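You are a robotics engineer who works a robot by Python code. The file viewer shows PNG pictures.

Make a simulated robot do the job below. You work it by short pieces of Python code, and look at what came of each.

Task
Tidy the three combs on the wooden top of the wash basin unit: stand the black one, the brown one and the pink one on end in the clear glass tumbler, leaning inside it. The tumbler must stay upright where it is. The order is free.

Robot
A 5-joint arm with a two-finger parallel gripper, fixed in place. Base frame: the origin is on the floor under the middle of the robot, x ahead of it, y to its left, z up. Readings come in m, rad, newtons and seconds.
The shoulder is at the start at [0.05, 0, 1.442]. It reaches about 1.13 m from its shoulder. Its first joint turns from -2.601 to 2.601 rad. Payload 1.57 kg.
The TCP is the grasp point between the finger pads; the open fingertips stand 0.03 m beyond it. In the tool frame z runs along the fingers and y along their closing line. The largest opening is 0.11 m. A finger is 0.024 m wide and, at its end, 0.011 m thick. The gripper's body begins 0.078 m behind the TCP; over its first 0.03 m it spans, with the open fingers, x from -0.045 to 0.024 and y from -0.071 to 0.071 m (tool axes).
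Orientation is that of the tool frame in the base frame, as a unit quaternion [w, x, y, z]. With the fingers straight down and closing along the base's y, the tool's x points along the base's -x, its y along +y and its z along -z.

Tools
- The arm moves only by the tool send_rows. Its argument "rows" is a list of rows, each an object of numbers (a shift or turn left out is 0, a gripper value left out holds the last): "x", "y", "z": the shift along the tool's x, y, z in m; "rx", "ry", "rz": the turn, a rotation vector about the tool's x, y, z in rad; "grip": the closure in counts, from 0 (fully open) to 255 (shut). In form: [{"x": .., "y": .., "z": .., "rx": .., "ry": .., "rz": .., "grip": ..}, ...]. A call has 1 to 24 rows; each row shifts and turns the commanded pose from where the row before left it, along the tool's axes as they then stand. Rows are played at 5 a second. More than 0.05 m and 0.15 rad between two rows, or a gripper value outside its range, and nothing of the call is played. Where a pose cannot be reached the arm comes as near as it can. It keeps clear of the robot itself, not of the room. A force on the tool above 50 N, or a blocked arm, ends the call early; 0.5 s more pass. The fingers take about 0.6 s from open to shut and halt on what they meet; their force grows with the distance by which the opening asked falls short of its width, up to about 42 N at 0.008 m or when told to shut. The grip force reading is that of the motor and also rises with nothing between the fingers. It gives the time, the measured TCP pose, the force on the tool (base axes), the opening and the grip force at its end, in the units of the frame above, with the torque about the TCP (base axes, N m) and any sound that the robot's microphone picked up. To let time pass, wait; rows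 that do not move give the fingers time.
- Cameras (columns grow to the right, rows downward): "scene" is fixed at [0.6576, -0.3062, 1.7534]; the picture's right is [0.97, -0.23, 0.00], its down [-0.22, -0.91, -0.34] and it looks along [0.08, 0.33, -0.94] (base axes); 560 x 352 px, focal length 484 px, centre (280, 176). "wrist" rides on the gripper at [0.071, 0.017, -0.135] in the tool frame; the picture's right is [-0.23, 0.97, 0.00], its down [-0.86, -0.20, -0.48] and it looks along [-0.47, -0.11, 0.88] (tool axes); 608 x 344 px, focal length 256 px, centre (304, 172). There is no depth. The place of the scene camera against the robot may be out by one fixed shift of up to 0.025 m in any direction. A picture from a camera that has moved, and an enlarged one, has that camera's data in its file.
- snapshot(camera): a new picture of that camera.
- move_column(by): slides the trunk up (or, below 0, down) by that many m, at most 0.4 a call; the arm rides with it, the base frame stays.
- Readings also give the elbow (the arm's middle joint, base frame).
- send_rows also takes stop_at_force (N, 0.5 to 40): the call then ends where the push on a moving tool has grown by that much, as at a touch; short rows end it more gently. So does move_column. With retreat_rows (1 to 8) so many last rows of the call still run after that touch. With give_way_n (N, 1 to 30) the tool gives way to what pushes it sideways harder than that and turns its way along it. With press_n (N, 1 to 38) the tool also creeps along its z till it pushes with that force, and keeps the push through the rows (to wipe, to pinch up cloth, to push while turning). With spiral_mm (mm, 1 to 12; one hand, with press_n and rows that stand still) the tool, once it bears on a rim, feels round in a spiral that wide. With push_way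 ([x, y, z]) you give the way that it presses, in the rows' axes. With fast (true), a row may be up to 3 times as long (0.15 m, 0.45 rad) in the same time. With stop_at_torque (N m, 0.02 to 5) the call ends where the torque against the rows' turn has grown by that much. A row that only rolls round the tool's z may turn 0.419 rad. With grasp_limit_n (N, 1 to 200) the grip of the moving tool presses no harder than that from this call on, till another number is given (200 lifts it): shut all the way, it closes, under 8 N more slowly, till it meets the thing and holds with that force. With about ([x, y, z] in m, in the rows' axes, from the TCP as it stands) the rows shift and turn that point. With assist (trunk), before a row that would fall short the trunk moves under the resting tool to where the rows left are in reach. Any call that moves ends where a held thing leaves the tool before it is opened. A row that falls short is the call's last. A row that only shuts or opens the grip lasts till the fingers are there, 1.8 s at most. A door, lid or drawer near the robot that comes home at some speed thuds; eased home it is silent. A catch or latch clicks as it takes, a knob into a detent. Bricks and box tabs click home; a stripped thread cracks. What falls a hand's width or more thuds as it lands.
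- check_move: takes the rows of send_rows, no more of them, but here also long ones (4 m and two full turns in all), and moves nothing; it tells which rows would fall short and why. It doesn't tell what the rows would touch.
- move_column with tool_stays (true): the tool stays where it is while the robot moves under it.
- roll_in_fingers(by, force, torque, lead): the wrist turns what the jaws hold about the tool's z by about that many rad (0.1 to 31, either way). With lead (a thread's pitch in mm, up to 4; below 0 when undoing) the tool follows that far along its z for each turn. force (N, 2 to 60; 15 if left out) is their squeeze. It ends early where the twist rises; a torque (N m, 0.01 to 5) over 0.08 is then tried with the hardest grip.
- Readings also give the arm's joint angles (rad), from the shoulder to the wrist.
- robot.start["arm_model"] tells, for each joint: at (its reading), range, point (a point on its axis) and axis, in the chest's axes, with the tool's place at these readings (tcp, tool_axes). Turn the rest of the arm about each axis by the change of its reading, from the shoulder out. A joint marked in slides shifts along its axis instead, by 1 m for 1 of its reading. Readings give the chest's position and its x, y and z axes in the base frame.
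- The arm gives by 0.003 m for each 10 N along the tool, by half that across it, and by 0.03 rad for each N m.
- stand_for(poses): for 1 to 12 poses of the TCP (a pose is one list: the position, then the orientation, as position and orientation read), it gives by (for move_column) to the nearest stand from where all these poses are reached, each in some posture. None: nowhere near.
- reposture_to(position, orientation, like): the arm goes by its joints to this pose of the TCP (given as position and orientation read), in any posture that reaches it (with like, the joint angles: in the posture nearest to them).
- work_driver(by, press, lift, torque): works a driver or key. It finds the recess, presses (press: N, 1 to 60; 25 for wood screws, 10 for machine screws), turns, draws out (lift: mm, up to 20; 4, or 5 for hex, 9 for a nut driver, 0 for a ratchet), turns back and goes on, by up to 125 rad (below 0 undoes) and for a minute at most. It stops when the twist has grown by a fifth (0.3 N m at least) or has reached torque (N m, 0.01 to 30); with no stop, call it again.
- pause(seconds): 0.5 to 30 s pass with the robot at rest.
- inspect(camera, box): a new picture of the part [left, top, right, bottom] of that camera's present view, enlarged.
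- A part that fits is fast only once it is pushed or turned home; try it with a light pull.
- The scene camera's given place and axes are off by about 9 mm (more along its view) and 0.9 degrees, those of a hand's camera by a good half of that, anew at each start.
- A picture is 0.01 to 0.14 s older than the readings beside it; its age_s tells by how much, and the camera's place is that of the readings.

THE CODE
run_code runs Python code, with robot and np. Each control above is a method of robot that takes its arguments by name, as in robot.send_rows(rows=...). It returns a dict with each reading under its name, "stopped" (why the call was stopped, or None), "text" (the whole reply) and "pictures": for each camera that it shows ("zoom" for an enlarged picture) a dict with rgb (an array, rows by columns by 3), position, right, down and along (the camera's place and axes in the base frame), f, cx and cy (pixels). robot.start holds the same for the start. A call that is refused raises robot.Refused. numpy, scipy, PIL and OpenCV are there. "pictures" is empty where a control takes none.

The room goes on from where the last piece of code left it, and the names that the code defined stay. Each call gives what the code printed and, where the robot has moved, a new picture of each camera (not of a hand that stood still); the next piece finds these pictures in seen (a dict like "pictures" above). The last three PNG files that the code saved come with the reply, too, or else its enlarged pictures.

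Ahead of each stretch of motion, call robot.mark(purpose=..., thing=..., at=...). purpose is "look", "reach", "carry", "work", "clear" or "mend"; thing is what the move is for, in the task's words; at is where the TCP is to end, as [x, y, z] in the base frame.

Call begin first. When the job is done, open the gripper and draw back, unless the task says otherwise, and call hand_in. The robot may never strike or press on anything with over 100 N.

Request:
begin()

```text
The code runs in /workdir/runs/start0.
t: 0.0
position: [0.6799, 0.0221, 1.2049]
orientation: [0.0, 0.0, 1.0, 0.0]
wrist_force: [0.3, -0.4, -1.1]
torque: [0.02, 0.03, -0.02]
finger_gap: 0.1098
grasp_force: 0.1
joint angles: [-0.035, 0.0, 0.0, 0.11, 0.0, -1.571, 0.035]
elbow: [0.5794, 0.02, 1.4439]
trunk travel left (down, up): [-0.937, 0.033]
chest position: [-0.0, -0.0001, 1.441]
chest axes: [[1.0, -0.0002, -0.0001], [0.0002, 1.0, 0.0], [0.0001, 0.0, 1.0]]
at 0 s; pictures: scene, wrist
```

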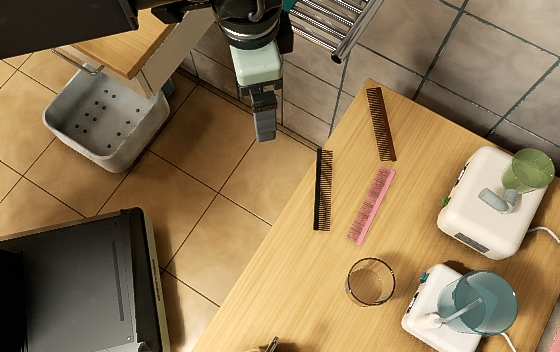

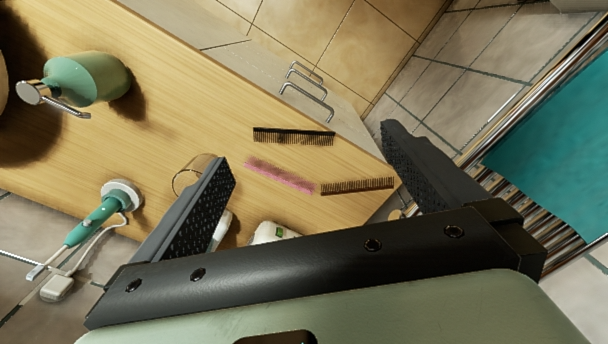

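```python
import json
s=robot.start
print(s.keys())
print(s['arm_model'])
for k,p in s['pictures'].items():
    print(k,{a:(b if a!='rgb' else b.shape) for a,b in p.items()})
z1=robot.inspect(camera='scene',box=[290,70,430,250])
z2=robot.inspect(camera='scene',box=[320,230,430,330])
z3=robot.inspect(camera='wrist',box=[160,100,410,230])
print(z1['text'])
```

```text
dict_keys(['stopped', 'text', 't', 'position', 'orientation', 'wrist_force', 'torque', 'finger_gap', 'grasp_force', 'joint angles', 'elbow', 'trunk travel left (down, up)', 'chest position', 'chest axes', 'pictures', 'arm_model'])
{'at': [-0.03543, 0.00017, 0.0, 0.11048, 0.0, -1.5708, 0.03578], 'range': [[-2.56563, 2.56563], [0.0, 0.0], [0.0, 0.0], [0.0, 0.38397], [-2.86234, 2.86234], [-2.00713, 2.00713], [-3.00197, 3.00197]], 'point': [[0.0499, 0.0, -0.1098], [0.0499, 0.0, 0.0002], [0.4497, 0.0142, 0.0002], [0.58, 0.0188, 0.0002], [0.58, 0.0188, 0.0002], [0.6799, 0.0223, 0.0002], [0.6799, 0.0223, -0.0648]], 'axis': [[0.0001, 0.0, -1.0], [0.0, 0.0, 0.0], [0.0, 0.0, 0.0], [0.9994, 0.0355, 0.0001], [0.9994, 0.0355, 0.0001], [0.0355, -0.9994, 0.0], [0.0001, 0.0, -1.0]], 'slides': [False, False, False, True, False, False, False], 'tcp': [0.6799, 0.0223, -0.2378], 'tool_axes': [[-1.0, 0.0002, -0.0001], [0.0002, 1.0, 0.0], [0.0001, 0.0, -1.0]]}
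scene {'position': array([ 0.6576, -0.3062,  1.7534]), 'right': array([ 0.9727, -0.2319,  0.    ]), 'down': array([-0.218 , -0.9145, -0.3407]), 'along': array([ 0.079 ,  0.3314, -0.9402]), 'f': 483.6, 'cx': 280.0, 'cy': 176.0, 'age_s': 0.117, 'rgb': (352, 560, 3)}
wrist {'position': array([0.6089, 0.0394, 1.3407]), 'right': array([ 2.272e-01,  9.738e-01, -5.000e-04]), 'down': array([ 0.8553, -0.1993,  0.4783]), 'along': array([ 0.4657, -0.109 , -0.8782]), 'f': 256.1, 'cx': 304.0, 'cy': 172.0, 'age_s': 0.045, 'rgb': (344, 608, 3)}
1.96 times; it has an f, cx and cy of its own
at 0 s; pictures: 002_zoom.png, 003_zoom.png, 004_zoom.png
```

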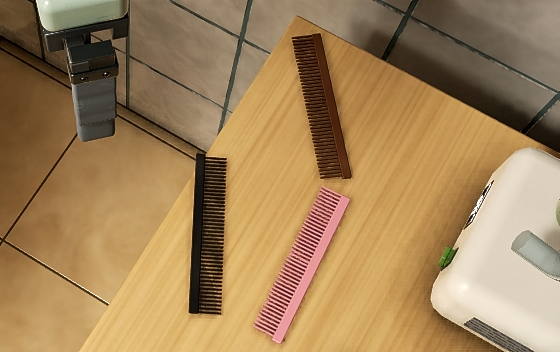

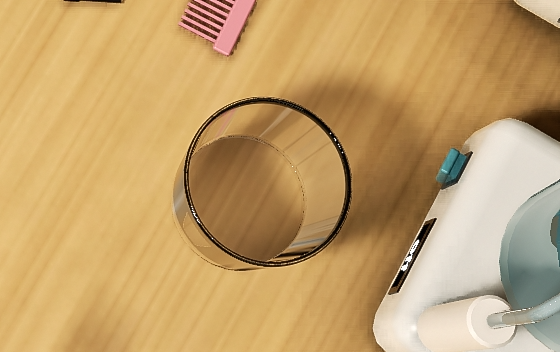

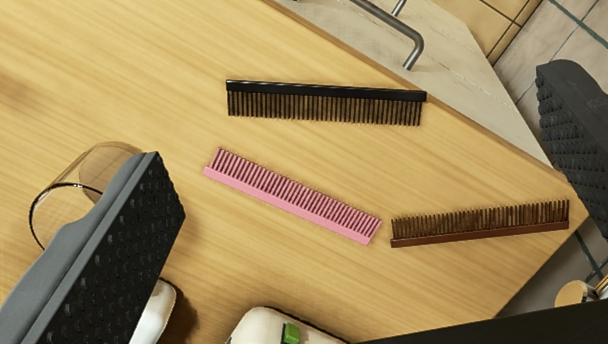

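```python
from PIL import Image
Z={}
def zoom(name,cam,box):
    r=robot.inspect(camera=cam,box=box)
    p=r['pictures']['zoom']; Z[name]=p
    return p
zoom('s_black','scene',[255,143,395,237])
zoom('s_pink','scene',[305,162,445,250])
zoom('s_brown','scene',[310,75,450,167])
for k,p in Z.items(): print(k,p['f'],p['cx'],p['cy'],p['rgb'].shape,p['along'])
```

```text
s_black 1810.8 111.5 123.6 (352, 560, 3) [ 0.079   0.3314 -0.9402]
s_pink 1934.2 -100.0 56.0 (352, 560, 3) [ 0.079   0.3314 -0.9402]
s_brown 1850.1 -102.6 386.4 (352, 560, 3) [ 0.079   0.3314 -0.9402]
at 0 s; pictures: 005_zoom.png, 006_zoom.png, 007_zoom.png
```

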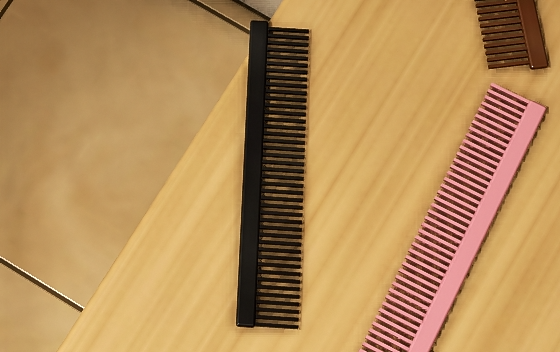

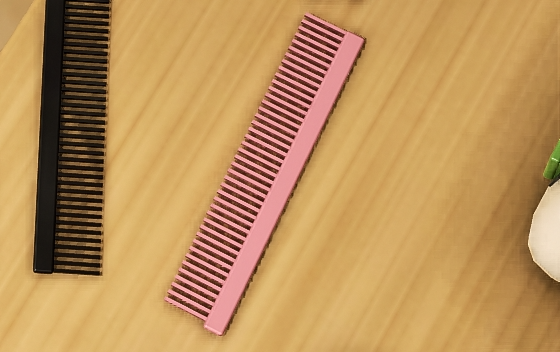

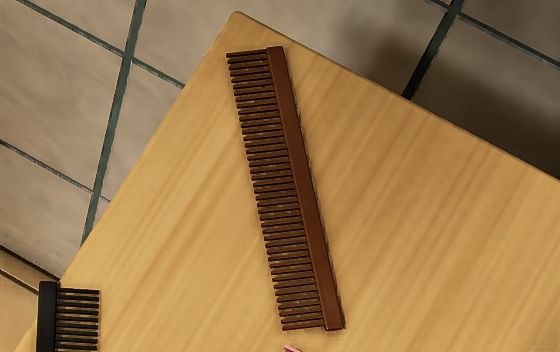

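```python
zoom('w_black','wrist',[240,108,345,168])
zoom('w_pink','wrist',[228,145,333,205])
zoom('w_brown','wrist',[310,155,415,215])
for k,p in Z.items(): print(k,p['f'],p['cx'],p['cy'],p['rgb'].shape,p['along'])
```

```text
s_black 1810.8 111.5 123.6 (352, 560, 3) [ 0.079   0.3314 -0.9402]
s_pink 1934.2 -100.0 56.0 (352, 560, 3) [ 0.079   0.3314 -0.9402]
s_brown 1850.1 -102.6 386.4 (352, 560, 3) [ 0.079   0.3314 -0.9402]
w_black 1468.4 369.9 366.9 (344, 608, 3) [ 0.4657 -0.109  -0.8782]
w_pink 1468.4 438.7 154.8 (344, 608, 3) [ 0.4657 -0.109  -0.8782]
w_brown 1468.4 -31.4 97.5 (344, 608, 3) [ 0.4657 -0.109  -0.8782]
at 0 s; pictures: 008_zoom.png, 009_zoom.png, 010_zoom.png
```

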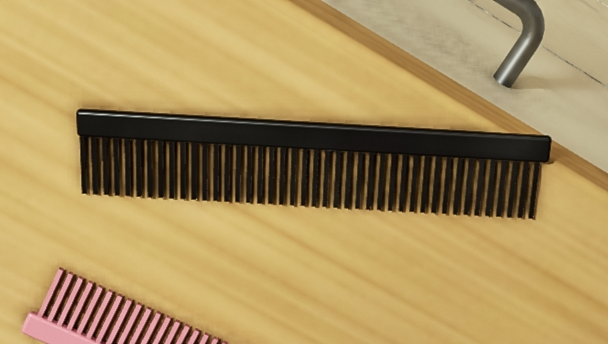

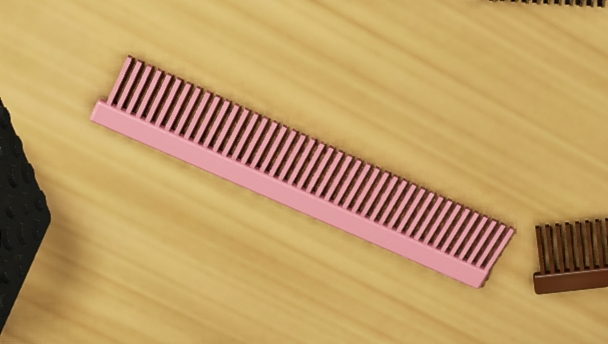

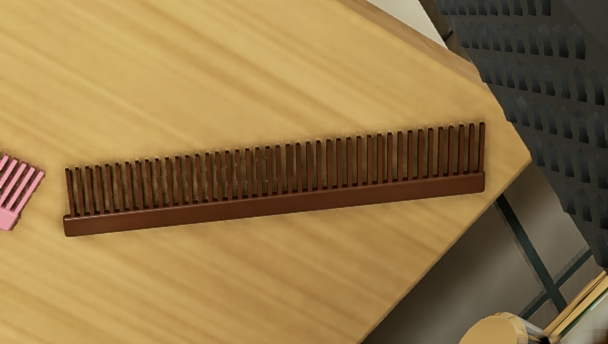

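```python
def ray(p,u,v):
    d=np.array(p['along'])+np.array(p['right'])*(u-p['cx'])/p['f']+np.array(p['down'])*(v-p['cy'])/p['f']
    return np.array(p['position'],float),d/np.linalg.norm(d)
def tri(rays):
    A=np.zeros((3,3));b=np.zeros(3)
    for o,d in rays:
        M=np.eye(3)-np.outer(d,d);A+=M;b+=M@o
    x=np.linalg.solve(A,b)
    return x,[np.linalg.norm(np.cross(x-o,d)) for o,d in rays]
def onz(p,u,v,z):
    o,d=ray(p,u,v);return o+d*(z-o[2])/d[2]
def proj(p,X):
    d=np.array(X)-p['position'];z=d@p['along']
    return np.stack([p['cx']+p['f']*(d@p['right'])/z,p['cy']+p['f']*(d@p['down'])/z],-1)
np.set_printoptions(precision=4,suppress=True)
C={'black':[((251,21),(550,137)),((236,326),(77,110)),((310,31),(534,218)),((299,328),(83,193))],
'pink':[((365,39),(481,288)),((221,334),(91,119)),((306,15),(515,229)),((166,297),(128,56))],
'brown':[((283,46),(485,191)),((343,329),(66,236)),((227,54),(483,122)),((282,329),(68,168)),((236,11),(532,158))]}
for n,l in C.items():
    P=[]
    for a,b in l:
        x,e=tri([ray(Z['s_'+n],*a),ray(Z['w_'+n],*b)]);P.append(x);print(n,x,np.array(e))
    print(' len',np.linalg.norm(P[0]-P[1]),'w',np.linalg.norm(P[0]-P[2]),np.linalg.norm(P[1]-P[3]))
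zoom('s_glass','scene',[325,252,419,311])
zoom('w_glass','wrist',[145,145,250,205])
zoom('s_hand','scene',[190,55,340,150])
```

```text
black [0.8221 0.0674 0.7984] [0.009 0.009]
black [ 0.7655 -0.1048  0.8159] [0.0089 0.0089]
black [0.855  0.0553 0.7944] [0.0081 0.0081]
black [ 0.7981 -0.1136  0.8138] [0.0089 0.0089]
 len 0.18211527315858347 w 0.0353011013020486 0.033806937793749485
pink [ 0.9727 -0.0216  0.7984] [0.0066 0.0066]
pink [ 0.8484 -0.1563  0.8143] [0.0082 0.0082]
pink [ 0.9471 -0.0008  0.7966] [0.0066 0.0066]
pink [ 0.8263 -0.1325  0.8141] [0.0092 0.0092]
 len 0.18397130406371892 w 0.03297917022210916 0.03244992742281413
brown [1.0114 0.1901 0.7786] [0.0053 0.0053]
brown [0.9812 0.0017 0.7977] [0.0064 0.0064]
brown [0.9768 0.1926 0.777 ] [0.0063 0.0063]
brown [0.948  0.0096 0.7966] [0.0071 0.0071]
brown [0.9816 0.2048 0.8043] [0.0062 0.0062]
 len 0.1917937543328669 w 0.034690773742013924 0.034172989650172216
at 0 s; pictures: 011_zoom.png, 012_zoom.png, 013_zoom.png
```

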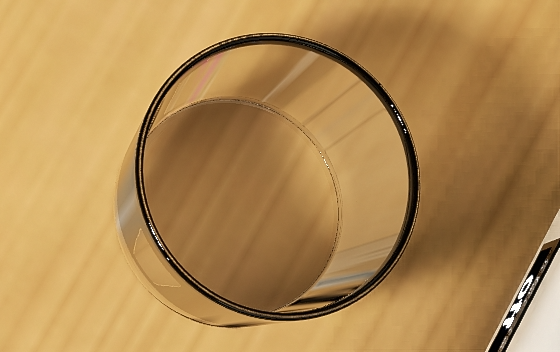

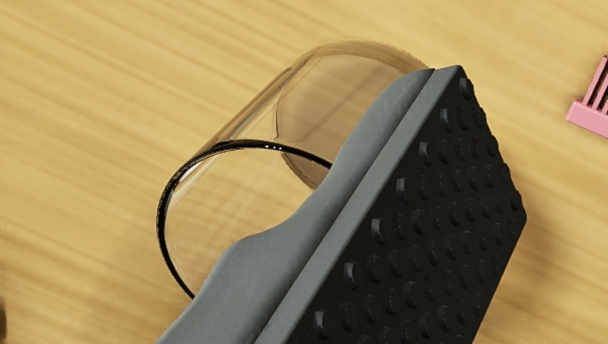

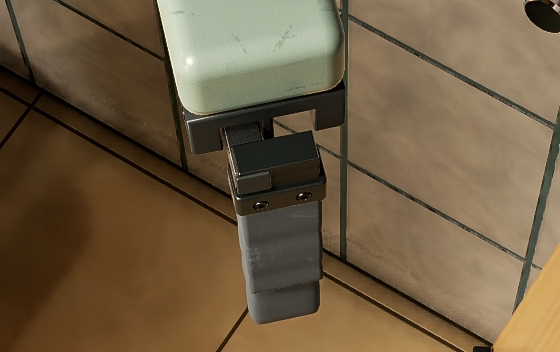

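```python
from scipy.spatial.transform import Rotation as Rot, Slerp
def q2R(q): return Rot.from_quat([q[1],q[2],q[3],q[0]]).as_matrix()
def R2q(R):
    q=Rot.from_matrix(R).as_quat();return [q[3],q[0],q[1],q[2]]
p0=np.array(s['position']);R0=q2R(s['orientation'])
zoom('w_f2','wrist',[345,105,450,165])
zoom('w_f1','wrist',[170,140,275,200])
for n in ['w_f1','w_f2','s_hand']:
    for y in (-0.066,-0.055,0.055,0.066):
        print(n,y,[proj(Z[n],p0+R0@np.array([x,y,0.03])) for x in (-0.012,0.012)])
print(robot.check_move(rows=[{'z':0.03},{'z':0.03},{'z':0.05},{'z':0.1},{'z':0.15}])['text'])
print(robot.check_move(rows=[{'z':0.25,'x':-0.1,'rz':-1.2}])['text'])
zoom('w_left','wrist',[0,0,300,170])
```

```text
w_f1 -0.066 [array([299.0669, 246.4582]), array([226.1375,  84.8518])]
w_f1 -0.055 [array([377.9836, 230.0967]), array([309.4451,  66.409 ])]
w_f1 0.055 [array([1224.9264,   54.5033]), array([1207.5461, -132.4141])]
w_f1 0.066 [array([1315.8629,   35.6498]), array([1304.4164, -153.8594])]
w_f2 -0.066 [array([-704.3331,  447.0582]), array([-777.2625,  285.4518])]
w_f2 -0.055 [array([-625.4164,  430.6967]), array([-693.9549,  267.009 ])]
w_f2 0.055 [array([221.5264, 255.1033]), array([204.1461,  68.1859])]
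w_f2 0.066 [array([312.4629, 236.2498]), array([301.0164,  46.7406])]
s_hand -0.066 [array([257.9306, 306.1731]), array([191.4785, 320.5873])]
s_hand -0.055 [array([251.2021, 278.7   ]), array([185.1113, 292.9495])]
s_hand 0.055 [array([187.9223,  20.3228]), array([125.2395,  33.0698])]
s_hand 0.066 [array([181.969 ,  -3.9852]), array([119.6078,   8.6248])]
would fall short: row 1, 2, 3, 4, 5 (row 1: the arm can't take that pose from this posture; short by 0.03 m and 0.0 rad; no clear posture reaches the last pose from here; with assist the robot looks for a place from which the rows are in reach)
would fall short: row 1 (row 1: the arm can't take that pose from this posture; short by 0.269 m and 1.187 rad; the last pose is in reach with the trunk moved by -0.25 m; with assist the robot looks for a place from which the rows are in reach)
at 0 s; pictures: scene, wrist, 014_zoom.png, 015_zoom.png, 018_zoom.png
```

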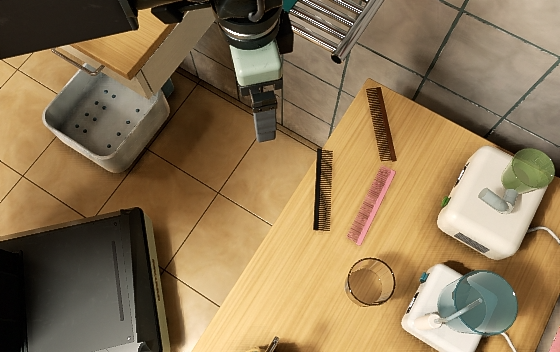

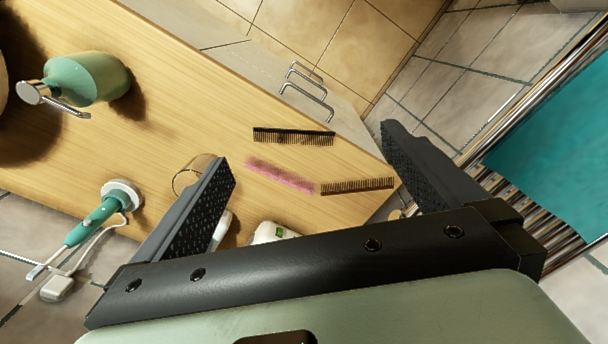

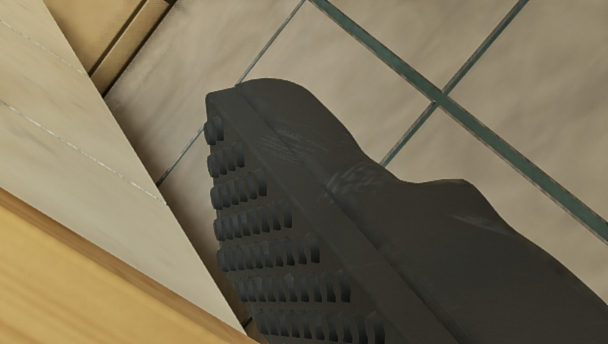

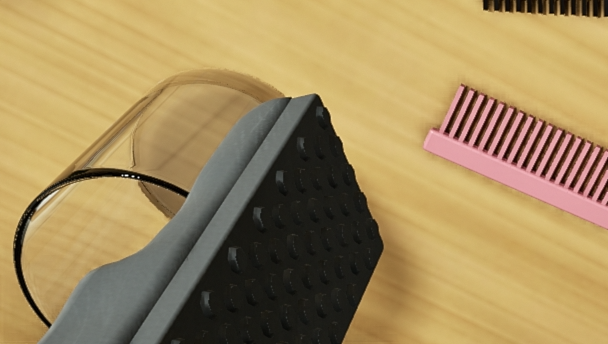

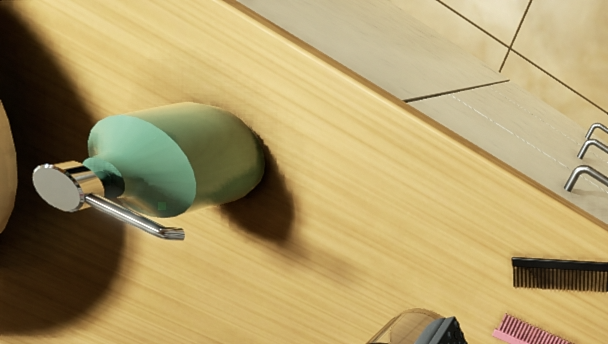

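```python
from scipy.optimize import least_squares
OBS=[]  # (picture, camera kind, point name, u, v, sigma px)
for n,l in C.items():
    for i,(a,b) in enumerate(l[:4]):
        OBS.append((Z['s_'+n],'s',f'{n}{i}',*a,2.0));OBS.append((Z['w_'+n],'w',f'{n}{i}',*b,2.0))
KNOWN=[(Z['w_f1'],'w',p0+R0@np.array([0,-0.0555,0.03]),350.5,170.5,8),(Z['w_f2'],'w',p0+R0@np.array([0,0.0555,0.03]),213,181,8),
       (Z['s_hand'],'s',p0+R0@np.array([0,-0.064,0.029]),285,317,6)]
def corr(p,c):
    A=np.stack([p['right'],p['down'],p['along']],1).astype(float)
    q=dict(p);q['position']=np.array(p['position'])+A@c[:3]
    A2=A@Rot.from_rotvec(c[3:6]).as_matrix()
    q['right'],q['down'],q['along']=A2.T
    return q
def bundle(zprior=None,free=()):
    names=sorted({o[2] for o in OBS})
    X0=[]
    for n in names:
        o=[o for o in OBS if o[2]==n][0];X0+=list(onz(o[0],o[3],o[4],0.81))
    x0=np.r_[np.zeros(12),0.81,X0]
    def res(x):
        c={'s':x[:6],'w':x[6:12]};P=dict(zip(names,x[13:].reshape(-1,3)))
        r=list(x[:3]/0.012)+list(x[3:6]/0.01)+list(x[6:9]/0.003)+list(x[9:12]/0.006)
        for p,k,n,u,v,sg in OBS: r+=list((proj(corr(p,c[k]),P[n])-[u,v])/sg)
        for p,k,X,u,v,sg in KNOWN: r+=list((proj(corr(p,c[k]),X)-[u,v])/sg)
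        for n in names:
            if n not in free: r.append((P[n][2]-x[12]+(0.001 if n[-1] in '23' else 0))/0.0007)
        if zprior: r.append((x[12]-zprior)/0.0007)
        return np.array(r)
    o=least_squares(res,x0,x_scale=0.01)
    cov=np.linalg.inv(o.jac.T@o.jac)
    print('cost',o.cost,'n',len(o.fun),'z',o.x[12],'+-',np.sqrt(cov[12,12]));print('scene',o.x[:6],'wrist',o.x[6:12])
    return o.x[:6],o.x[6:12],o.x[12],dict(zip(names,o.x[13:].reshape(-1,3)))
cs,cw,zc,P=bundle()
for n in P: print(n,P[n])
S=corr(s['pictures']['scene'],cs);W=corr(s['pictures']['wrist'],cw)
zt=zc-0.004
print('edge',onz(S,368,78,zt),onz(S,190,350,zt),'side',onz(S,559,172,zt))
print('soap base',onz(W,112,78,zt),'nozzle',tri([ray(S,277,339),ray(corr(Z['w_left'],cw),183,233)]))
print('brush base',onz(W,121,195,zt),'back edge',onz(W,0,190,zt),onz(W,140,241,zt))
# tumbler: fit rim and base circles
sg=corr(Z['s_glass'],cs);wg=corr(Z['w_glass'],cw)
rim_s=[(135,172),(270,33),(420,185),(285,321),(178,70),(380,78),(380,283),(175,275)]
rim_w=[(156,225),(250,139),(331,162),(172,178),(165,265),(190,299),(205,149)]
base_s=[(116,210),(225,327),(145,292),(125,255)]
base_w=[(355,40),(420,62),(310,51),(390,45)]
def fitglass(rims,bases):
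    def res(x):
        r=[]
        for p,pts in rims:
            for u,v in pts: r.append(np.linalg.norm(onz(p,u,v,x[2])[:2]-x[:2])-x[3])
        for p,pts in bases:
            for u,v in pts: r.append(np.linalg.norm(onz(p,u,v,zt+0.002)[:2]-x[:2])-x[4])
        return np.array(r)*1000
    o=least_squares(res,[0.85,-0.24,0.92,0.04,0.035]);print('glass',o.x,'res mm',o.fun.round(1));return o.x
G=fitglass([(sg,rim_s),(wg,rim_w)],[(sg,base_s),(wg,base_w)])
```

```text
cost 5.9194589811674785 n 78 z 0.8384324352868425 +- 0.009079233103608007
scene [-0.0144 -0.007   0.004  -0.0069 -0.0114 -0.0078] wrist [-0.0007 -0.0022 -0.0019 -0.0019  0.002   0.005 ]
black0 [0.7973 0.0628 0.8385]
black1 [ 0.7482 -0.0996  0.8385]
black2 [0.8274 0.0512 0.8374]
black3 [ 0.7793 -0.1079  0.8375]
brown0 [0.9647 0.1713 0.8384]
brown1 [0.9467 0.0016 0.8384]
brown2 [0.9328 0.1732 0.8375]
brown3 [0.9154 0.009  0.8374]
pink0 [ 0.9391 -0.0201  0.8383]
pink1 [ 0.8277 -0.1487  0.8384]
pink2 [ 0.9147 -0.0008  0.8373]
pink3 [ 0.8065 -0.1261  0.8375]
edge [0.9455 0.2009 0.8344] [ 0.4803 -0.262   0.8344] side [ 1.2583 -0.0932  0.8344]
soap base [ 0.5972 -0.3263  0.8344] nozzle (array([ 0.6375, -0.2809,  0.9796]), [np.float64(1.3677110608624917e-05), np.float64(1.3677110608645911e-05)])
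brush base [ 0.8359 -0.4579  0.8344] back edge [ 0.7579 -0.7239  0.8344] [ 0.9776 -0.4912  0.8344]
glass [ 0.8122 -0.2253  0.9262  0.0402  0.0354] res mm [-0.  -0.4 -0.3 -0.1 -0.6  0.7 -0.2  0.9 -0.3  0.6 -0.4 -0.7  0.2  0.3
  0.3 -0.4 -0.4  1.1 -0.  -0.3  0.4 -1.   0.6]
at 0 s; pictures: none, as the robot has not moved
```

```python
L=0.238;SH=np.array([0.05,0.0]);RD=np.diag([-1.,1,-1])
def Rz(a): return Rot.from_rotvec([0,0,a]).as_matrix()
def Ry(a): return Rot.from_rotvec([0,a,0]).as_matrix()
def Rx(a): return Rot.from_rotvec([a,0,0]).as_matrix()
def fk(j,zw):
    psi,r,rho,phi,gam=j
    R=Rz(psi)@Rx(rho)@Ry(-(np.pi/2-phi))@RD@Rz(gam)
    w=np.array([SH[0]+r*np.cos(psi),SH[1]+r*np.sin(psi),zw])
    return w+L*R[:,2],R
def ik(p,R):
    w=p-L*R[:,2];d=w[:2]-SH;psi=np.arctan2(d[1],d[0]);r=np.linalg.norm(d)
    z=Rz(-psi)@R[:,2];phi=np.arccos(z[0]);rho=np.arctan2(z[1],-z[2])
    M=(Rz(psi)@Rx(rho)@Ry(-(np.pi/2-phi))@RD).T@R
    return np.array([psi,r,rho,phi,np.arctan2(M[1,0],M[0,0])]),w[2]
last=s
def pose(r=None):
    r=r or last;return np.array(r['position'],float),q2R(r['orientation'])
def prof(n,ramp=3):
    v=np.array([min(1,(i+1)/(ramp+1),(n-i)/(ramp+1)) for i in range(n)]);return np.cumsum(v)/v.sum()
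def to_rows(poses,p,R):
    rows=[]
    for p2,R2 in poses:
        d=R.T@(p2-p);w=Rot.from_matrix(R.T@R2).as_rotvec()
        rows.append(dict(zip(['x','y','z','rx','ry','rz'],map(float,np.r_[d,w]))));p,R=p2,R2
    return rows
def okrows(rows,ml=0.04,ma=0.14):
    return all(np.linalg.norm([r['x'],r['y'],r['z']])<=ml and np.linalg.norm([r['rx'],r['ry'],r['rz']])<=ma for r in rows)
def plan(pt,Rt,grip=None,nmin=2):
    p,R=pose();j0,zw=ik(p,R);j1,_=ik(np.array(pt,float),Rt)
    for n in range(nmin,25):
        ts=prof(n);poses=[fk(j0+(j1-j0)*t,zw) for t in ts];rows=to_rows(poses,p,R)
        if okrows(rows):break
    if grip:
        for r,t in zip(rows,ts): r['grip']=float(round(grip[0]+(grip[1]-grip[0])*t))
    return rows,poses
def show(r):
    global last;last=r
    print('stopped',r['stopped'],'| p',np.array(r['position']),'q',np.array(r['orientation']),'F',r['wrist_force'],'gap',r['finger_gap'],'gf',r['grasp_force'],'j',r['joint angles'],'chest',r['chest position'][2]);
    for l in r['text'].split('\n'):
        if 'sound' in l.lower() or 'heard' in l.lower(): print(l)
    return r
def grasp_pose(n,end,d=0.03):
    a,b,c,e=[P[f'{n}{i}'][:2] for i in range(4)]
    u=(a-b)+(c-e);u/=np.linalg.norm(u)      # towards the +y end
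    v=np.array([-u[1],u[0]])
    mid=(a+b)/2+v*(((c+e)/2-(a+b)/2)@v)/2;ln=(a-b)@u
    x=u if end<0 else -u
    g=mid-x*(ln/2-d)
    X=np.r_[x,0];Zt=np.array([0,0,-1.]);return np.r_[g,zt+0.03],np.stack([X,np.cross(Zt,X),Zt],1),ln,abs(((c+e)/2-(a+b)/2)@v)
g,Rg,ln,wd=grasp_pose('black',-1);print(g,ln,wd,ik(g,Rg))
rows,poses=plan(g,Rg,grip=(0,120));print(len(rows),poses[-1][0])
c=robot.check_move(rows=rows);print(c['text'])
if 'fall short:' not in c['text']:
    robot.mark(purpose='reach',thing='black comb',at=[float(v) for v in g])
    show(robot.send_rows(rows=rows))
```

```text
[ 0.7723 -0.0755  0.8644] 0.16961677308347875 0.03216724311406043 (array([-0.1042,  0.7262,  0.    ,  1.5708,  1.7604]), np.float64(1.1024324352868424))
17 [ 0.7723 -0.0755  1.2049]
every row is in reach
stopped None | p [ 0.773  -0.0766  1.2049] q [0.001 0.804 0.595 0.   ] F [-0.4, -0.7, 0.0] gap 0.0582 gf 0.0 j [0.105, 0.0, 0.0, 0.208, 0.0, -1.571, 1.761] chest 1.441
at 4 s; pictures: scene, wrist
```

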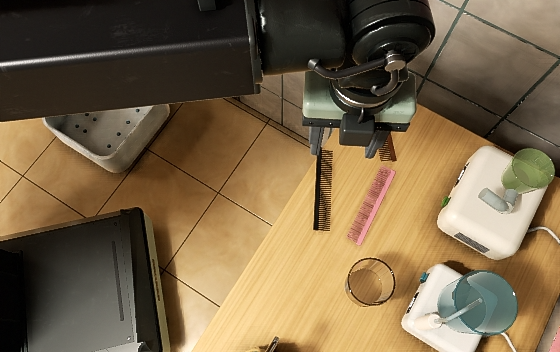

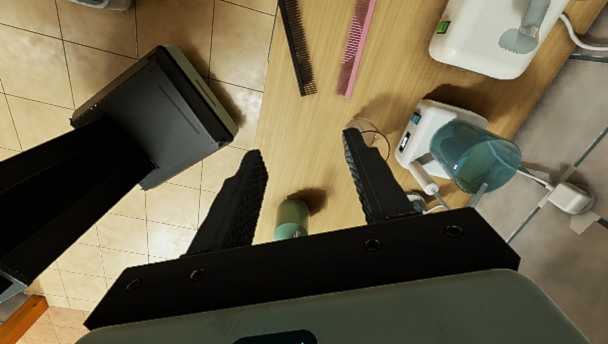

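```python
V1=dict(seen)
zoom('w1_a','wrist',[272,55,377,115])
zoom('w1_g','wrist',[315,110,420,170])
zoom('s1_hand','scene',[285,80,435,175])
print(last['text'])
```

```text
t: 3.8
position: [0.773, -0.0766, 1.2049]
orientation: [0.001, 0.804, 0.595, 0.0]
wrist_force: [-0.4, -0.7, 0.0]
torque: [-0.03, 0.01, 0.0]
finger_gap: 0.0582
grasp_force: 0.0
joint angles: [0.105, 0.0, 0.0, 0.208, 0.0, -1.571, 1.761]
elbow: [0.6725, -0.0647, 1.4402]
joints allow a turn about the tool's z of: [1.222, -4.712]
trunk travel left (down, up): [-0.937, 0.033]
chest position: [-0.0001, -0.0001, 1.441]
chest axes: [[1.0, -0.0002, 0.0], [0.0002, 1.0, 0.0], [0.0, 0.0, 1.0]]
at 4 s; pictures: 023_zoom.png, 024_zoom.png, 025_zoom.png
```

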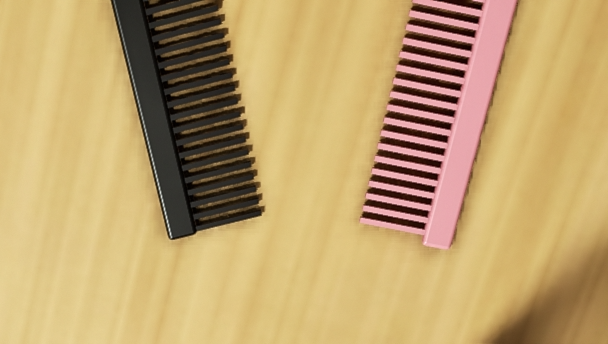

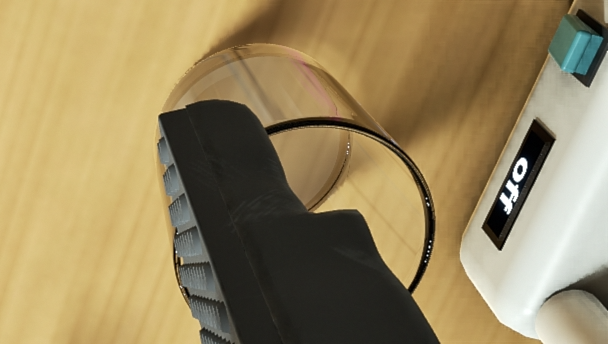

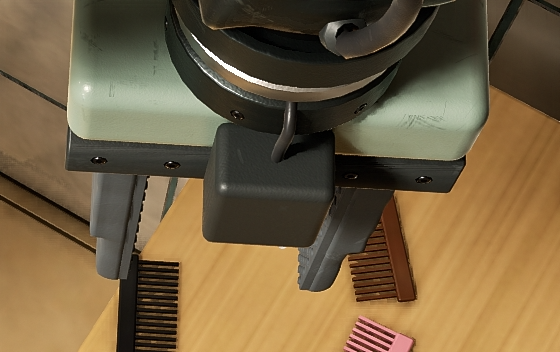

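```python
for n,uv in {'black1':(168,239),'black3':(261,214),'pink1':(450,248),'pink3':(361,222)}.items():
    print(n,proj(corr(Z['w1_a'],cw),P[n]),uv)
    OBS.append((Z['w1_a'],'w',n,*uv,3.0))
cs,cw,zc,P=bundle();zt=zc-0.004
for n in P: print(n,P[n])
rim_w1=[(266,127),(320,116),(385,138),(420,177),(436,230),(427,268),(412,293),(174,255),(183,297)]
base_w1=[(255,42),(205,59),(175,89),(300,54)]
def refit_glass():
    sg=corr(Z['s_glass'],cs);wg=corr(Z['w_glass'],cw);w1=corr(Z['w1_g'],cw)
    return fitglass([(sg,rim_s),(wg,rim_w),(w1,rim_w1)],[(sg,base_s),(wg,base_w),(w1,base_w1)])
G=refit_glass()
g,Rg,ln,wd=grasp_pose('black',-1);print(g,ln,wd,ik(g,Rg))
```

```text
black1 [155.2431 235.966 ] (168, 239)
black3 [248.0735 209.2706] (261, 214)
pink1 [432.9679 243.0721] (450, 248)
pink3 [345.6414 215.5558] (361, 222)
cost 7.707561589378302 n 86 z 0.834402540162706 +- 0.006979502258313449
scene [-0.0142 -0.0096 -0.0026 -0.0131 -0.0107 -0.0085] wrist [ 0.0001 -0.0024 -0.0022 -0.0027 -0.0032  0.0032]
black0 [0.7985 0.0608 0.8345]
black1 [ 0.7491 -0.1029  0.8344]
black2 [0.8289 0.0491 0.8334]
black3 [ 0.7804 -0.1114  0.8335]
brown0 [0.967  0.1699 0.8344]
brown1 [ 0.9492 -0.001   0.8344]
brown2 [0.9349 0.1718 0.8334]
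brown3 [0.9177 0.0064 0.8334]
pink0 [ 0.9417 -0.0229  0.8343]
pink1 [ 0.8297 -0.1529  0.8344]
pink2 [ 0.9171 -0.0034  0.8333]
pink3 [ 0.808  -0.1301  0.8335]
glass [ 0.8133 -0.2297  0.9238  0.0404  0.0353] res mm [-0.3  0.   0.3 -0.2 -0.6  1.4  0.1  0.6 -0.4  0.5 -0.1 -0.9  0.3  0.4
  0.1  0.4  0.6 -0.8 -1.4 -0.1  0.  -0.3 -0.1  0.5 -0.5  0.3  1.4  0.1
 -0.5  0.2 -0.9  0.4  0.7  0.2 -0.7 -0.6]
[ 0.7733 -0.0789  0.8604] 0.1709561617701999 0.03245440162985465 (array([-0.1086,  0.7276,  0.    ,  1.5708,  1.7555]), np.float64(1.098402540162706))
at 4 s; pictures: none, as the robot has not moved
```

```python
robot.mark(purpose='reach',thing='black comb',at=[float(v) for v in g])
show(robot.move_column(by=-0.295))
```

```text
stopped None | p [ 0.7728 -0.0764  0.9093] q [-0.001  0.802  0.597  0.   ] F [-0.1, -0.2, -0.1] gap 0.0582 gf 0.1 j [0.105, 0.0, 0.0, 0.206, 0.0, -1.571, 1.759] chest 1.1466
at 7 s; pictures: scene, wrist
```

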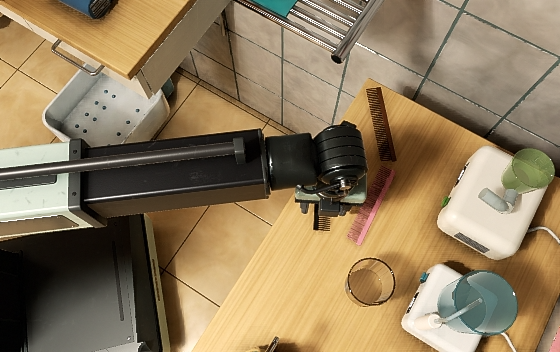

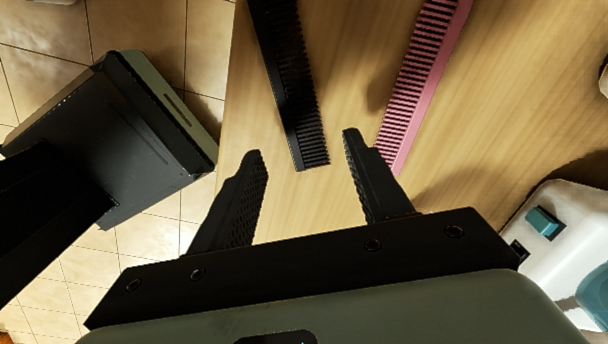

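```python
V2=dict(seen)
p=zoom('w2_a','wrist',[255,125,360,185])
Image.fromarray((255*(p['rgb']/255.)**0.55).astype(np.uint8)).save('a.png')
for n in ['black1','black3']: print(n,proj(corr(p,cw),P[n]))
p=zoom('w2_b','wrist',[160,0,480,180])
Image.fromarray((255*(p['rgb']/255.)**0.55).astype(np.uint8)).save('b.png')
```

```text
black1 [239.9922 248.2148]
black3 [434.7175 198.8484]
at 7 s; pictures: a.png, b.png
```

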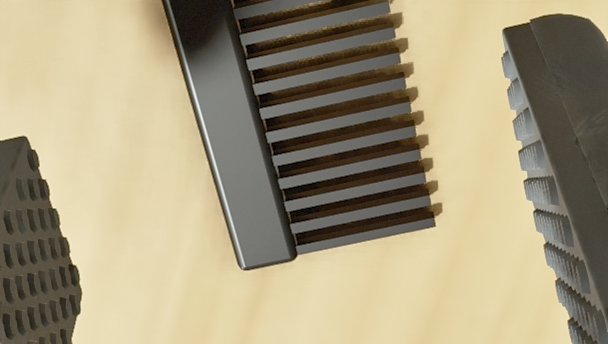

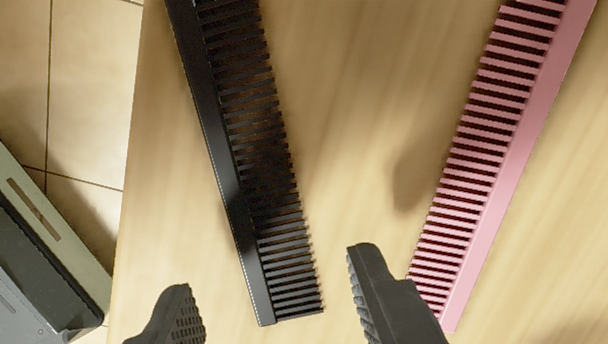

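```python
OBS.append((Z['w2_a'],'w','black1',241,271,4.0));OBS.append((Z['w2_a'],'w','black3',436,225,4.0))
OBS.append((Z['w2_b'],'w','pink1',454,333,2.0))
cs,cw,zc,P=bundle();zt=zc-0.004
G=refit_glass()
g,Rg,ln,wd=grasp_pose('black',-1);print(g,ln,wd,ik(g,Rg))
p,R=pose()
for i in range(4): print(R.T@(P[f'black{i}']-p))
for uv in [(163,0),(241,271),(392,22),(436,225)]:
    print(R.T@(onz(corr(Z['w2_a'],cw),*uv,zc)-p))
# inner floor of the tumbler
sg=corr(Z['s_glass'],cs)
pts=[(342,210),(222,97),(305,128),(328,160),(325,268),(160,117),(295,298)]
o=least_squares(lambda x:[1000*(np.linalg.norm(onz(sg,u,v,x[0])[:2]-G[:2])-x[1]) for u,v in pts],[0.84,0.033]);print(o.x,o.fun)
```

```text
cost 9.599859668776404 n 92 z 0.8431547909485666 +- 0.001915547233781084
scene [-0.0148 -0.0094  0.0032 -0.0113 -0.01   -0.0083] wrist [-0.0002 -0.0034 -0.0025 -0.0083 -0.005   0.0035]
glass [ 0.8116 -0.2274  0.9305  0.04    0.0348] res mm [-0.4 -0.2  0.3 -0.2 -0.8  1.2  0.1  0.5 -0.2  0.6 -0.2 -0.8  0.5  0.7
  0.2  0.6  0.9 -0.7 -1.4 -0.2 -0.2 -0.5 -0.2  0.2 -0.5  0.2  1.3  0.
 -0.5  0.2 -0.9  0.4  0.7  0.3 -0.5 -0.7]
[ 0.7724 -0.0783  0.8692] 0.1684119973452371 0.03187595526058975 (array([-0.108 ,  0.7266,  0.    ,  1.5708,  1.7558]), np.float64(1.1071547909485666))
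[ 0.1364 -0.0155  0.0663]
[-0.032  -0.0157  0.0663]
[0.134  0.0165 0.0673]
[-0.0313  0.016   0.0669]
[ 0.0136 -0.0149  0.0662]
[-0.032  -0.0152  0.0661]
[0.0027 0.0162 0.0661]
[-0.0312  0.0161  0.0661]
[0.8537 0.0331] [ 0.1224  0.0213  0.2034 -0.1089 -0.5001  1.0742 -0.8122]
at 7 s; pictures: none, as the robot has not moved
```

```python
robot.mark(purpose='reach',thing='black comb',at=[float(v) for v in g])
r=show(robot.move_column(by=-0.0415,stop_at_force=2.5));print(r['text'])
```

```text
stopped the force on the tool changed by as much as was asked; the commanded pose is now the measured one | p [ 0.7718 -0.0753  0.8706] q [-0.001  0.802  0.597  0.   ] F [-0.9, 0.2, 4.4] gap 0.0579 gf 0.1 j [0.103, 0.0, 0.0, 0.206, 0.0, -1.571, 1.759] chest 1.1077
t: 10.7
position: [0.7718, -0.0753, 0.8706]
orientation: [-0.001, 0.802, 0.597, 0.0]
wrist_force: [-0.9, 0.2, 4.4]
torque: [-0.03, -0.11, -0.01]
finger_gap: 0.0579
grasp_force: 0.1
joint angles: [0.103, 0.0, 0.0, 0.206, 0.0, -1.571, 1.759]
elbow: [0.6711, -0.0686, 1.1046]
trunk travel left (down, up): [-0.603, 0.367]
chest position: [0.0006, -0.0011, 1.1077]
chest axes: [[1.0, -0.0001, 0.0003], [0.0001, 1.0, 0.0], [-0.0003, 0.0, 1.0]]
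stopped: the force on the tool changed by as much as was asked; the commanded pose is now the measured one
at 11 s; pictures: scene, wrist
```

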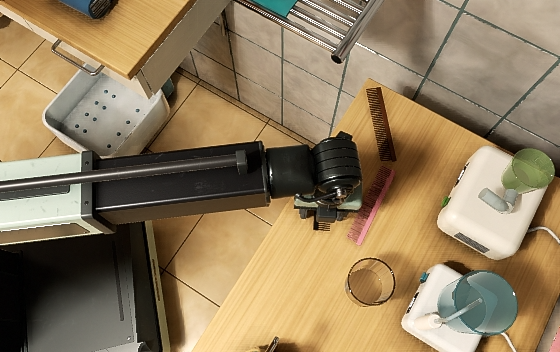

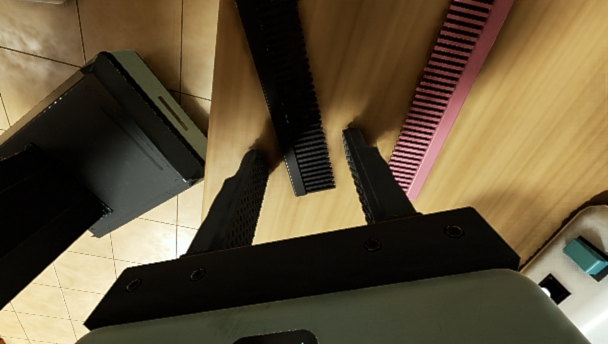

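```python
r=show(robot.send_rows(rows=[{'grip':255}],grasp_limit_n=15));print(r['text'])
def bright(p,name='a.png',g=0.55): Image.fromarray((255*(p['rgb']/255.)**g).astype(np.uint8)).save(name)
bright(zoom('w3','wrist',[220,110,390,206]))
```

```text
stopped None | p [ 0.7721 -0.0753  0.8706] q [-0.001  0.802  0.597  0.   ] F [2.5, 0.6, 4.2] gap 0.0313 gf 11.9 j [0.105, 0.0, 0.0, 0.206, 0.0, -1.571, 1.759] chest 1.1078
t: 13.2
position: [0.7721, -0.0753, 0.8706]
orientation: [-0.001, 0.802, 0.597, 0.0]
wrist_force: [2.5, 0.6, 4.2]
mean force: [0.06, 0.22, 3.16]
torque: [0.0, 0.04, -0.02]
finger_gap: 0.0313
grasp_force: 11.9
joint angles: [0.105, 0.0, 0.0, 0.206, 0.0, -1.571, 1.759]
elbow: [0.6711, -0.0686, 1.1046]
joints allow a turn about the tool's z of: [1.222, -4.712]
trunk travel left (down, up): [-0.603, 0.367]
chest position: [0.0008, -0.001, 1.1078]
chest axes: [[1.0, -0.0001, 0.0001], [0.0001, 1.0, -0.0001], [-0.0001, 0.0001, 1.0]]
at 13 s; pictures: scene, wrist, a.png
```

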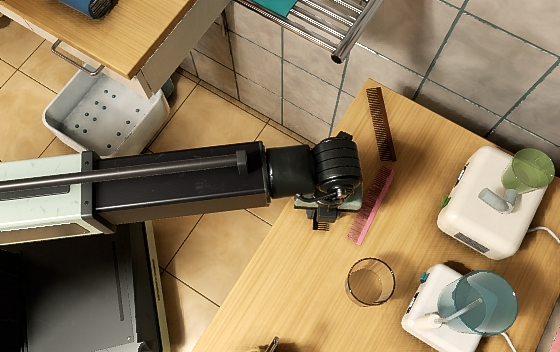

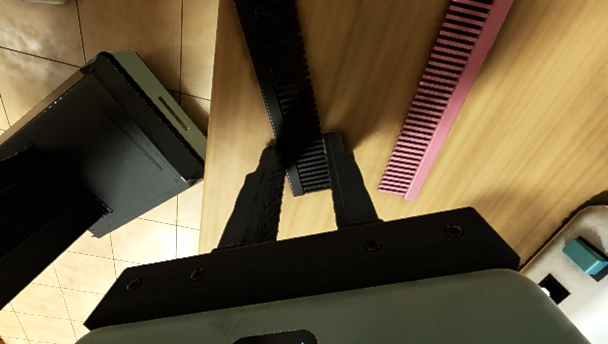

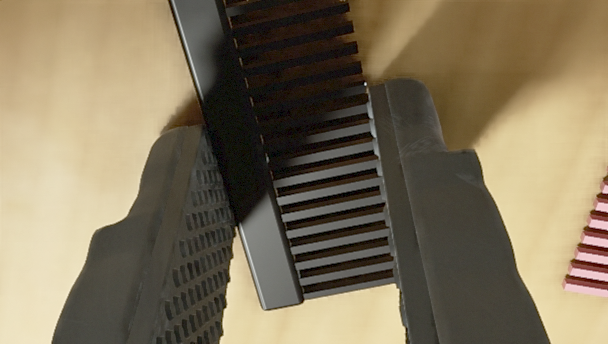

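```python
ZTOP=0.8405
cs,cw,zc,P=bundle(zprior=0.8443);zt=ZTOP;G=refit_glass()
S=corr(s['pictures']['scene'],cs);W1=corr(V1['wrist'],cw)
print('switch',tri([ray(S,424,277),ray(W1,415,118)]))
print('tank top centre',tri([ray(S,484,303),ray(W1,489,167)]))
print('wand shoulder',tri([ray(S,436,320),ray(W1,433,190)]))
ER=np.r_[(G[:2]-SH)/np.linalg.norm(G[:2]-SH),0];PSI=np.arctan2(ER[1],ER[0]);ET=np.array([-ER[1],ER[0],0])
def place_pose(theta,sfoot,zfoot,foot,lat=0.0):
    R=Rz(PSI)@Ry(-(np.pi/2-theta))@RD
    F=np.r_[G[:2],zfoot]+ER*sfoot+ET*lat
    return F-R@foot,R
def clear_glass(poses,foot,top=None):
    m=[];pts=np.array([[x,y,foot[2]] for x in np.linspace(-0.035,foot[0],18) for y in (-0.016,0,0.016)])
    for p,R in poses:
        X=p+pts@R.T;dr=np.maximum(np.linalg.norm(X[:,:2]-G[:2],axis=1)-G[3],0);dz=np.maximum(X[:,2]-G[2],0)
        m.append((np.hypot(dr,dz).min(),X[:,2].min()))
    return np.array(m)
foot=np.array([0.136,0,0.028])
pp,Rp=place_pose(np.radians(18),0.004,0.85,foot);print(pp,ik(pp,Rp))
rows,poses=plan(pp,Rp)
for lift in (0.10,0.12,0.13,0.14):
    print(lift,len(rows),clear_glass([(p+[0,0,lift],R) for p,R in poses],foot).min(0))
robot.mark(purpose='carry',thing='black comb',at=[float(v) for v in pp])
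r=show(robot.move_column(by=0.13))
bright(zoom('w4','wrist',[220,110,390,206]))
```

```text
cost 9.7571824183083 n 93 z 0.8441653474650878 +- 0.0006574405370251038
scene [-0.0146 -0.0092  0.0037 -0.0109 -0.0102 -0.0091] wrist [-0.0003 -0.0032 -0.0028 -0.0084 -0.0047  0.0028]
glass [ 0.8115 -0.2271  0.9315  0.0399  0.0348] res mm [-0.4 -0.2  0.2 -0.2 -0.8  1.2  0.1  0.5 -0.2  0.6 -0.1 -0.8  0.5  0.7
  0.2  0.6  0.8 -0.7 -1.3 -0.2 -0.2 -0.5 -0.2  0.2 -0.6  0.2  1.2 -0.
 -0.4  0.3 -0.9  0.5  0.7  0.3 -0.5 -0.8]
switch (array([ 0.9159, -0.2361,  0.8764]), [np.float64(0.00044592520956847586), np.float64(0.0004459252095684767)])
tank top centre (array([ 0.9554, -0.301 ,  1.0032]), [np.float64(0.00251342577012055), np.float64(0.0025134257701204493)])
wand shoulder (array([ 0.8767, -0.3086,  0.9939]), [np.float64(0.0007281355234194101), np.float64(0.0007281355234192281)])
[ 0.8301 -0.2326  0.988 ] (array([-0.2898,  0.5877, -0.    ,  0.3142,  0.    ]), np.float64(1.061542206719877))
0.1 18 [0.0302 0.9352]
0.12 18 [0.049  0.9552]
0.13 18 [0.0587 0.9652]
0.14 18 [0.0685 0.9752]
stopped None | p [ 0.7742 -0.0761  0.9992] q [-0.001  0.802  0.597  0.   ] F [0.4, 0.4, 0.6] gap 0.0313 gf 12.4 j [0.103, 0.0, 0.0, 0.206, 0.0, -1.571, 1.759] chest 1.2375
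at 15 s; pictures: scene, wrist, a.png
```

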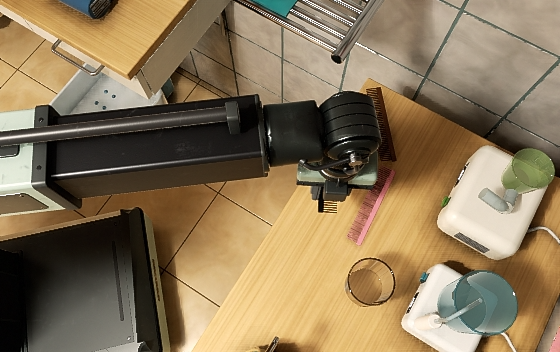

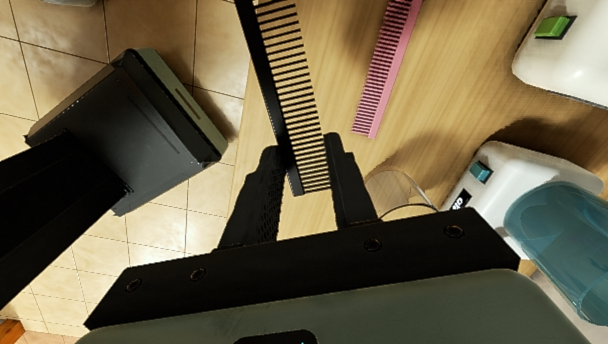

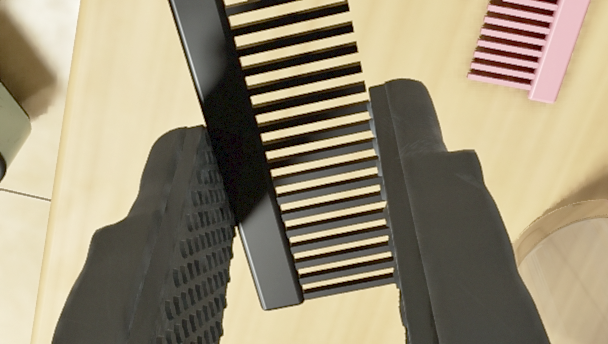

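```python
V4=dict(seen)
TH=np.radians(16)
pp,Rp=place_pose(TH,0.006,0.85,foot);print(pp,ik(pp,Rp))
rows,poses=plan(pp,Rp);print(len(rows),poses[-1][0],R2q(Rp),clear_glass(poses,foot).min(0))
c=robot.check_move(rows=rows);print(c['text'])
if 'fall short:' not in c['text']:
    robot.mark(purpose='carry',thing='black comb',at=[float(v) for v in pp])
    show(robot.send_rows(rows=rows))
```

```text
[ 0.8274 -0.2318  0.9884] (array([-0.2898,  0.5825,  0.    ,  0.2793, -0.    ]), np.float64(1.054051127294933))
19 [ 0.8274 -0.2318  1.1716] [np.float64(0.5955091563114898), np.float64(0.11530917527146886), np.float64(0.790267342110702), np.float64(-0.08689169603982831)] [0.0616 0.9651]
every row is in reach
stopped None | p [ 0.8254 -0.2309  1.1728] q [ 0.596  0.115  0.79  -0.088] F [-1.4, -1.2, 0.3] gap 0.0313 gf 12.6 j [0.288, 0.0, 0.0, 0.059, -0.017, -0.278, 0.016] chest 1.2374
at 19 s; pictures: scene, wrist
```

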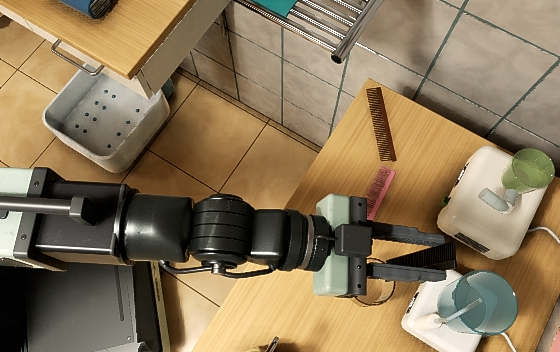

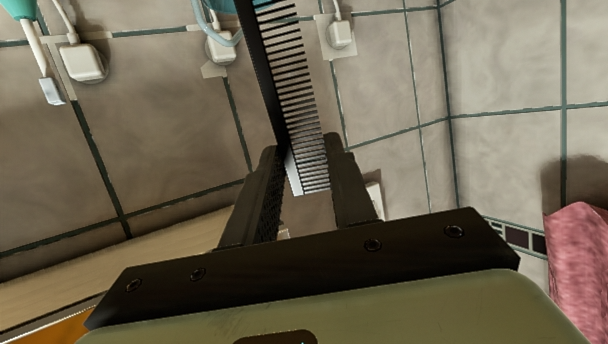

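```python
import cv2
def overlay(pic,c,polys,name,g=0.6):
    im=np.ascontiguousarray((255*(pic['rgb']/255.)**g).astype(np.uint8));q=corr(pic,c)
    for X,col in polys:
        cv2.polylines(im,[np.round(proj(q,X)*8).astype(np.int32)],True,col,1,cv2.LINE_AA,3)
    Image.fromarray(im).save(name)
def circle(z,r): a=np.linspace(0,2*np.pi,48);return np.c_[G[0]+r*np.cos(a),G[1]+r*np.sin(a),np.full(48,z)]
def combpoly(foot,ln=0.168):
    p,R=pose();return p+np.array([[foot[0],-0.016,foot[2]],[foot[0],0.016,foot[2]],[foot[0]-ln,0.016,foot[2]],[foot[0]-ln,-0.016,foot[2]]])@R.T
pic=zoom('s5','scene',[335,215,485,310])
overlay(pic,cs,[(combpoly(foot),(255,0,0)),(circle(G[2],G[3]),(0,255,0))],'a.png')
bright(pic,'b.png')
p,R=pose();F=p+R@foot;print(F,(F-np.r_[G[:2],0])@ER,(F-np.r_[G[:2],0])@ET)
```

```text
[ 0.8154 -0.2282  1.0343] 0.003999339431537779 2.654097989763706e-05
at 19 s; pictures: a.png, b.png
```

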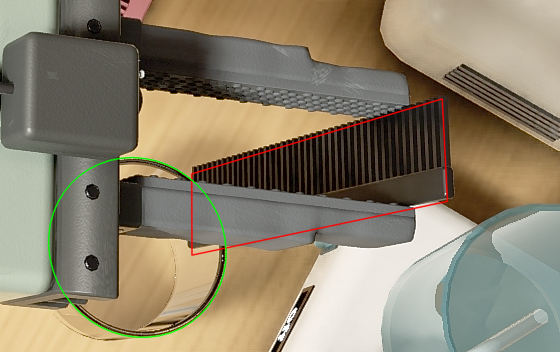

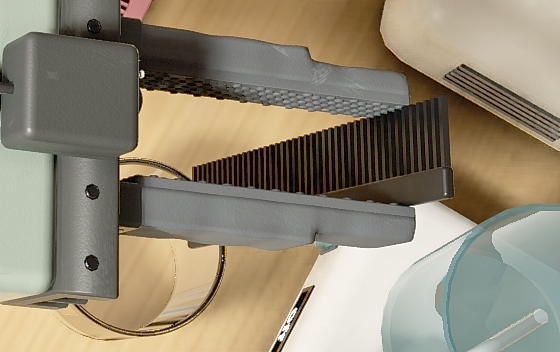

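```python
r=show(robot.move_column(by=-0.168))
pic=zoom('s6','scene',[320,235,440,311])
overlay(pic,cs,[(combpoly(foot),(255,0,0)),(circle(G[2],G[3]),(0,255,0))],'a.png')
pic=zoom('w6','wrist',[150,0,370,124])
overlay(pic,cw,[(combpoly(foot),(255,0,0)),(circle(G[2],G[3]),(0,255,0))],'b.png')
def rel():
    p,R=pose();F=p+R@foot;print('foot',F,(F-np.r_[G[:2],0])@ER,(F-np.r_[G[:2],0])@ET)
rel()
```

```text
stopped None | p [ 0.825  -0.2307  1.0043] q [ 0.596  0.115  0.79  -0.087] F [-0.8, 0.3, -0.7] gap 0.0313 gf 12.3 j [0.288, 0.0, 0.0, 0.059, -0.017, -0.279, 0.017] chest 1.0697
foot [ 0.815  -0.2278  0.8658] 0.003527072316190021 0.00031022721275778193
at 22 s; pictures: scene, wrist, a.png, b.png
```

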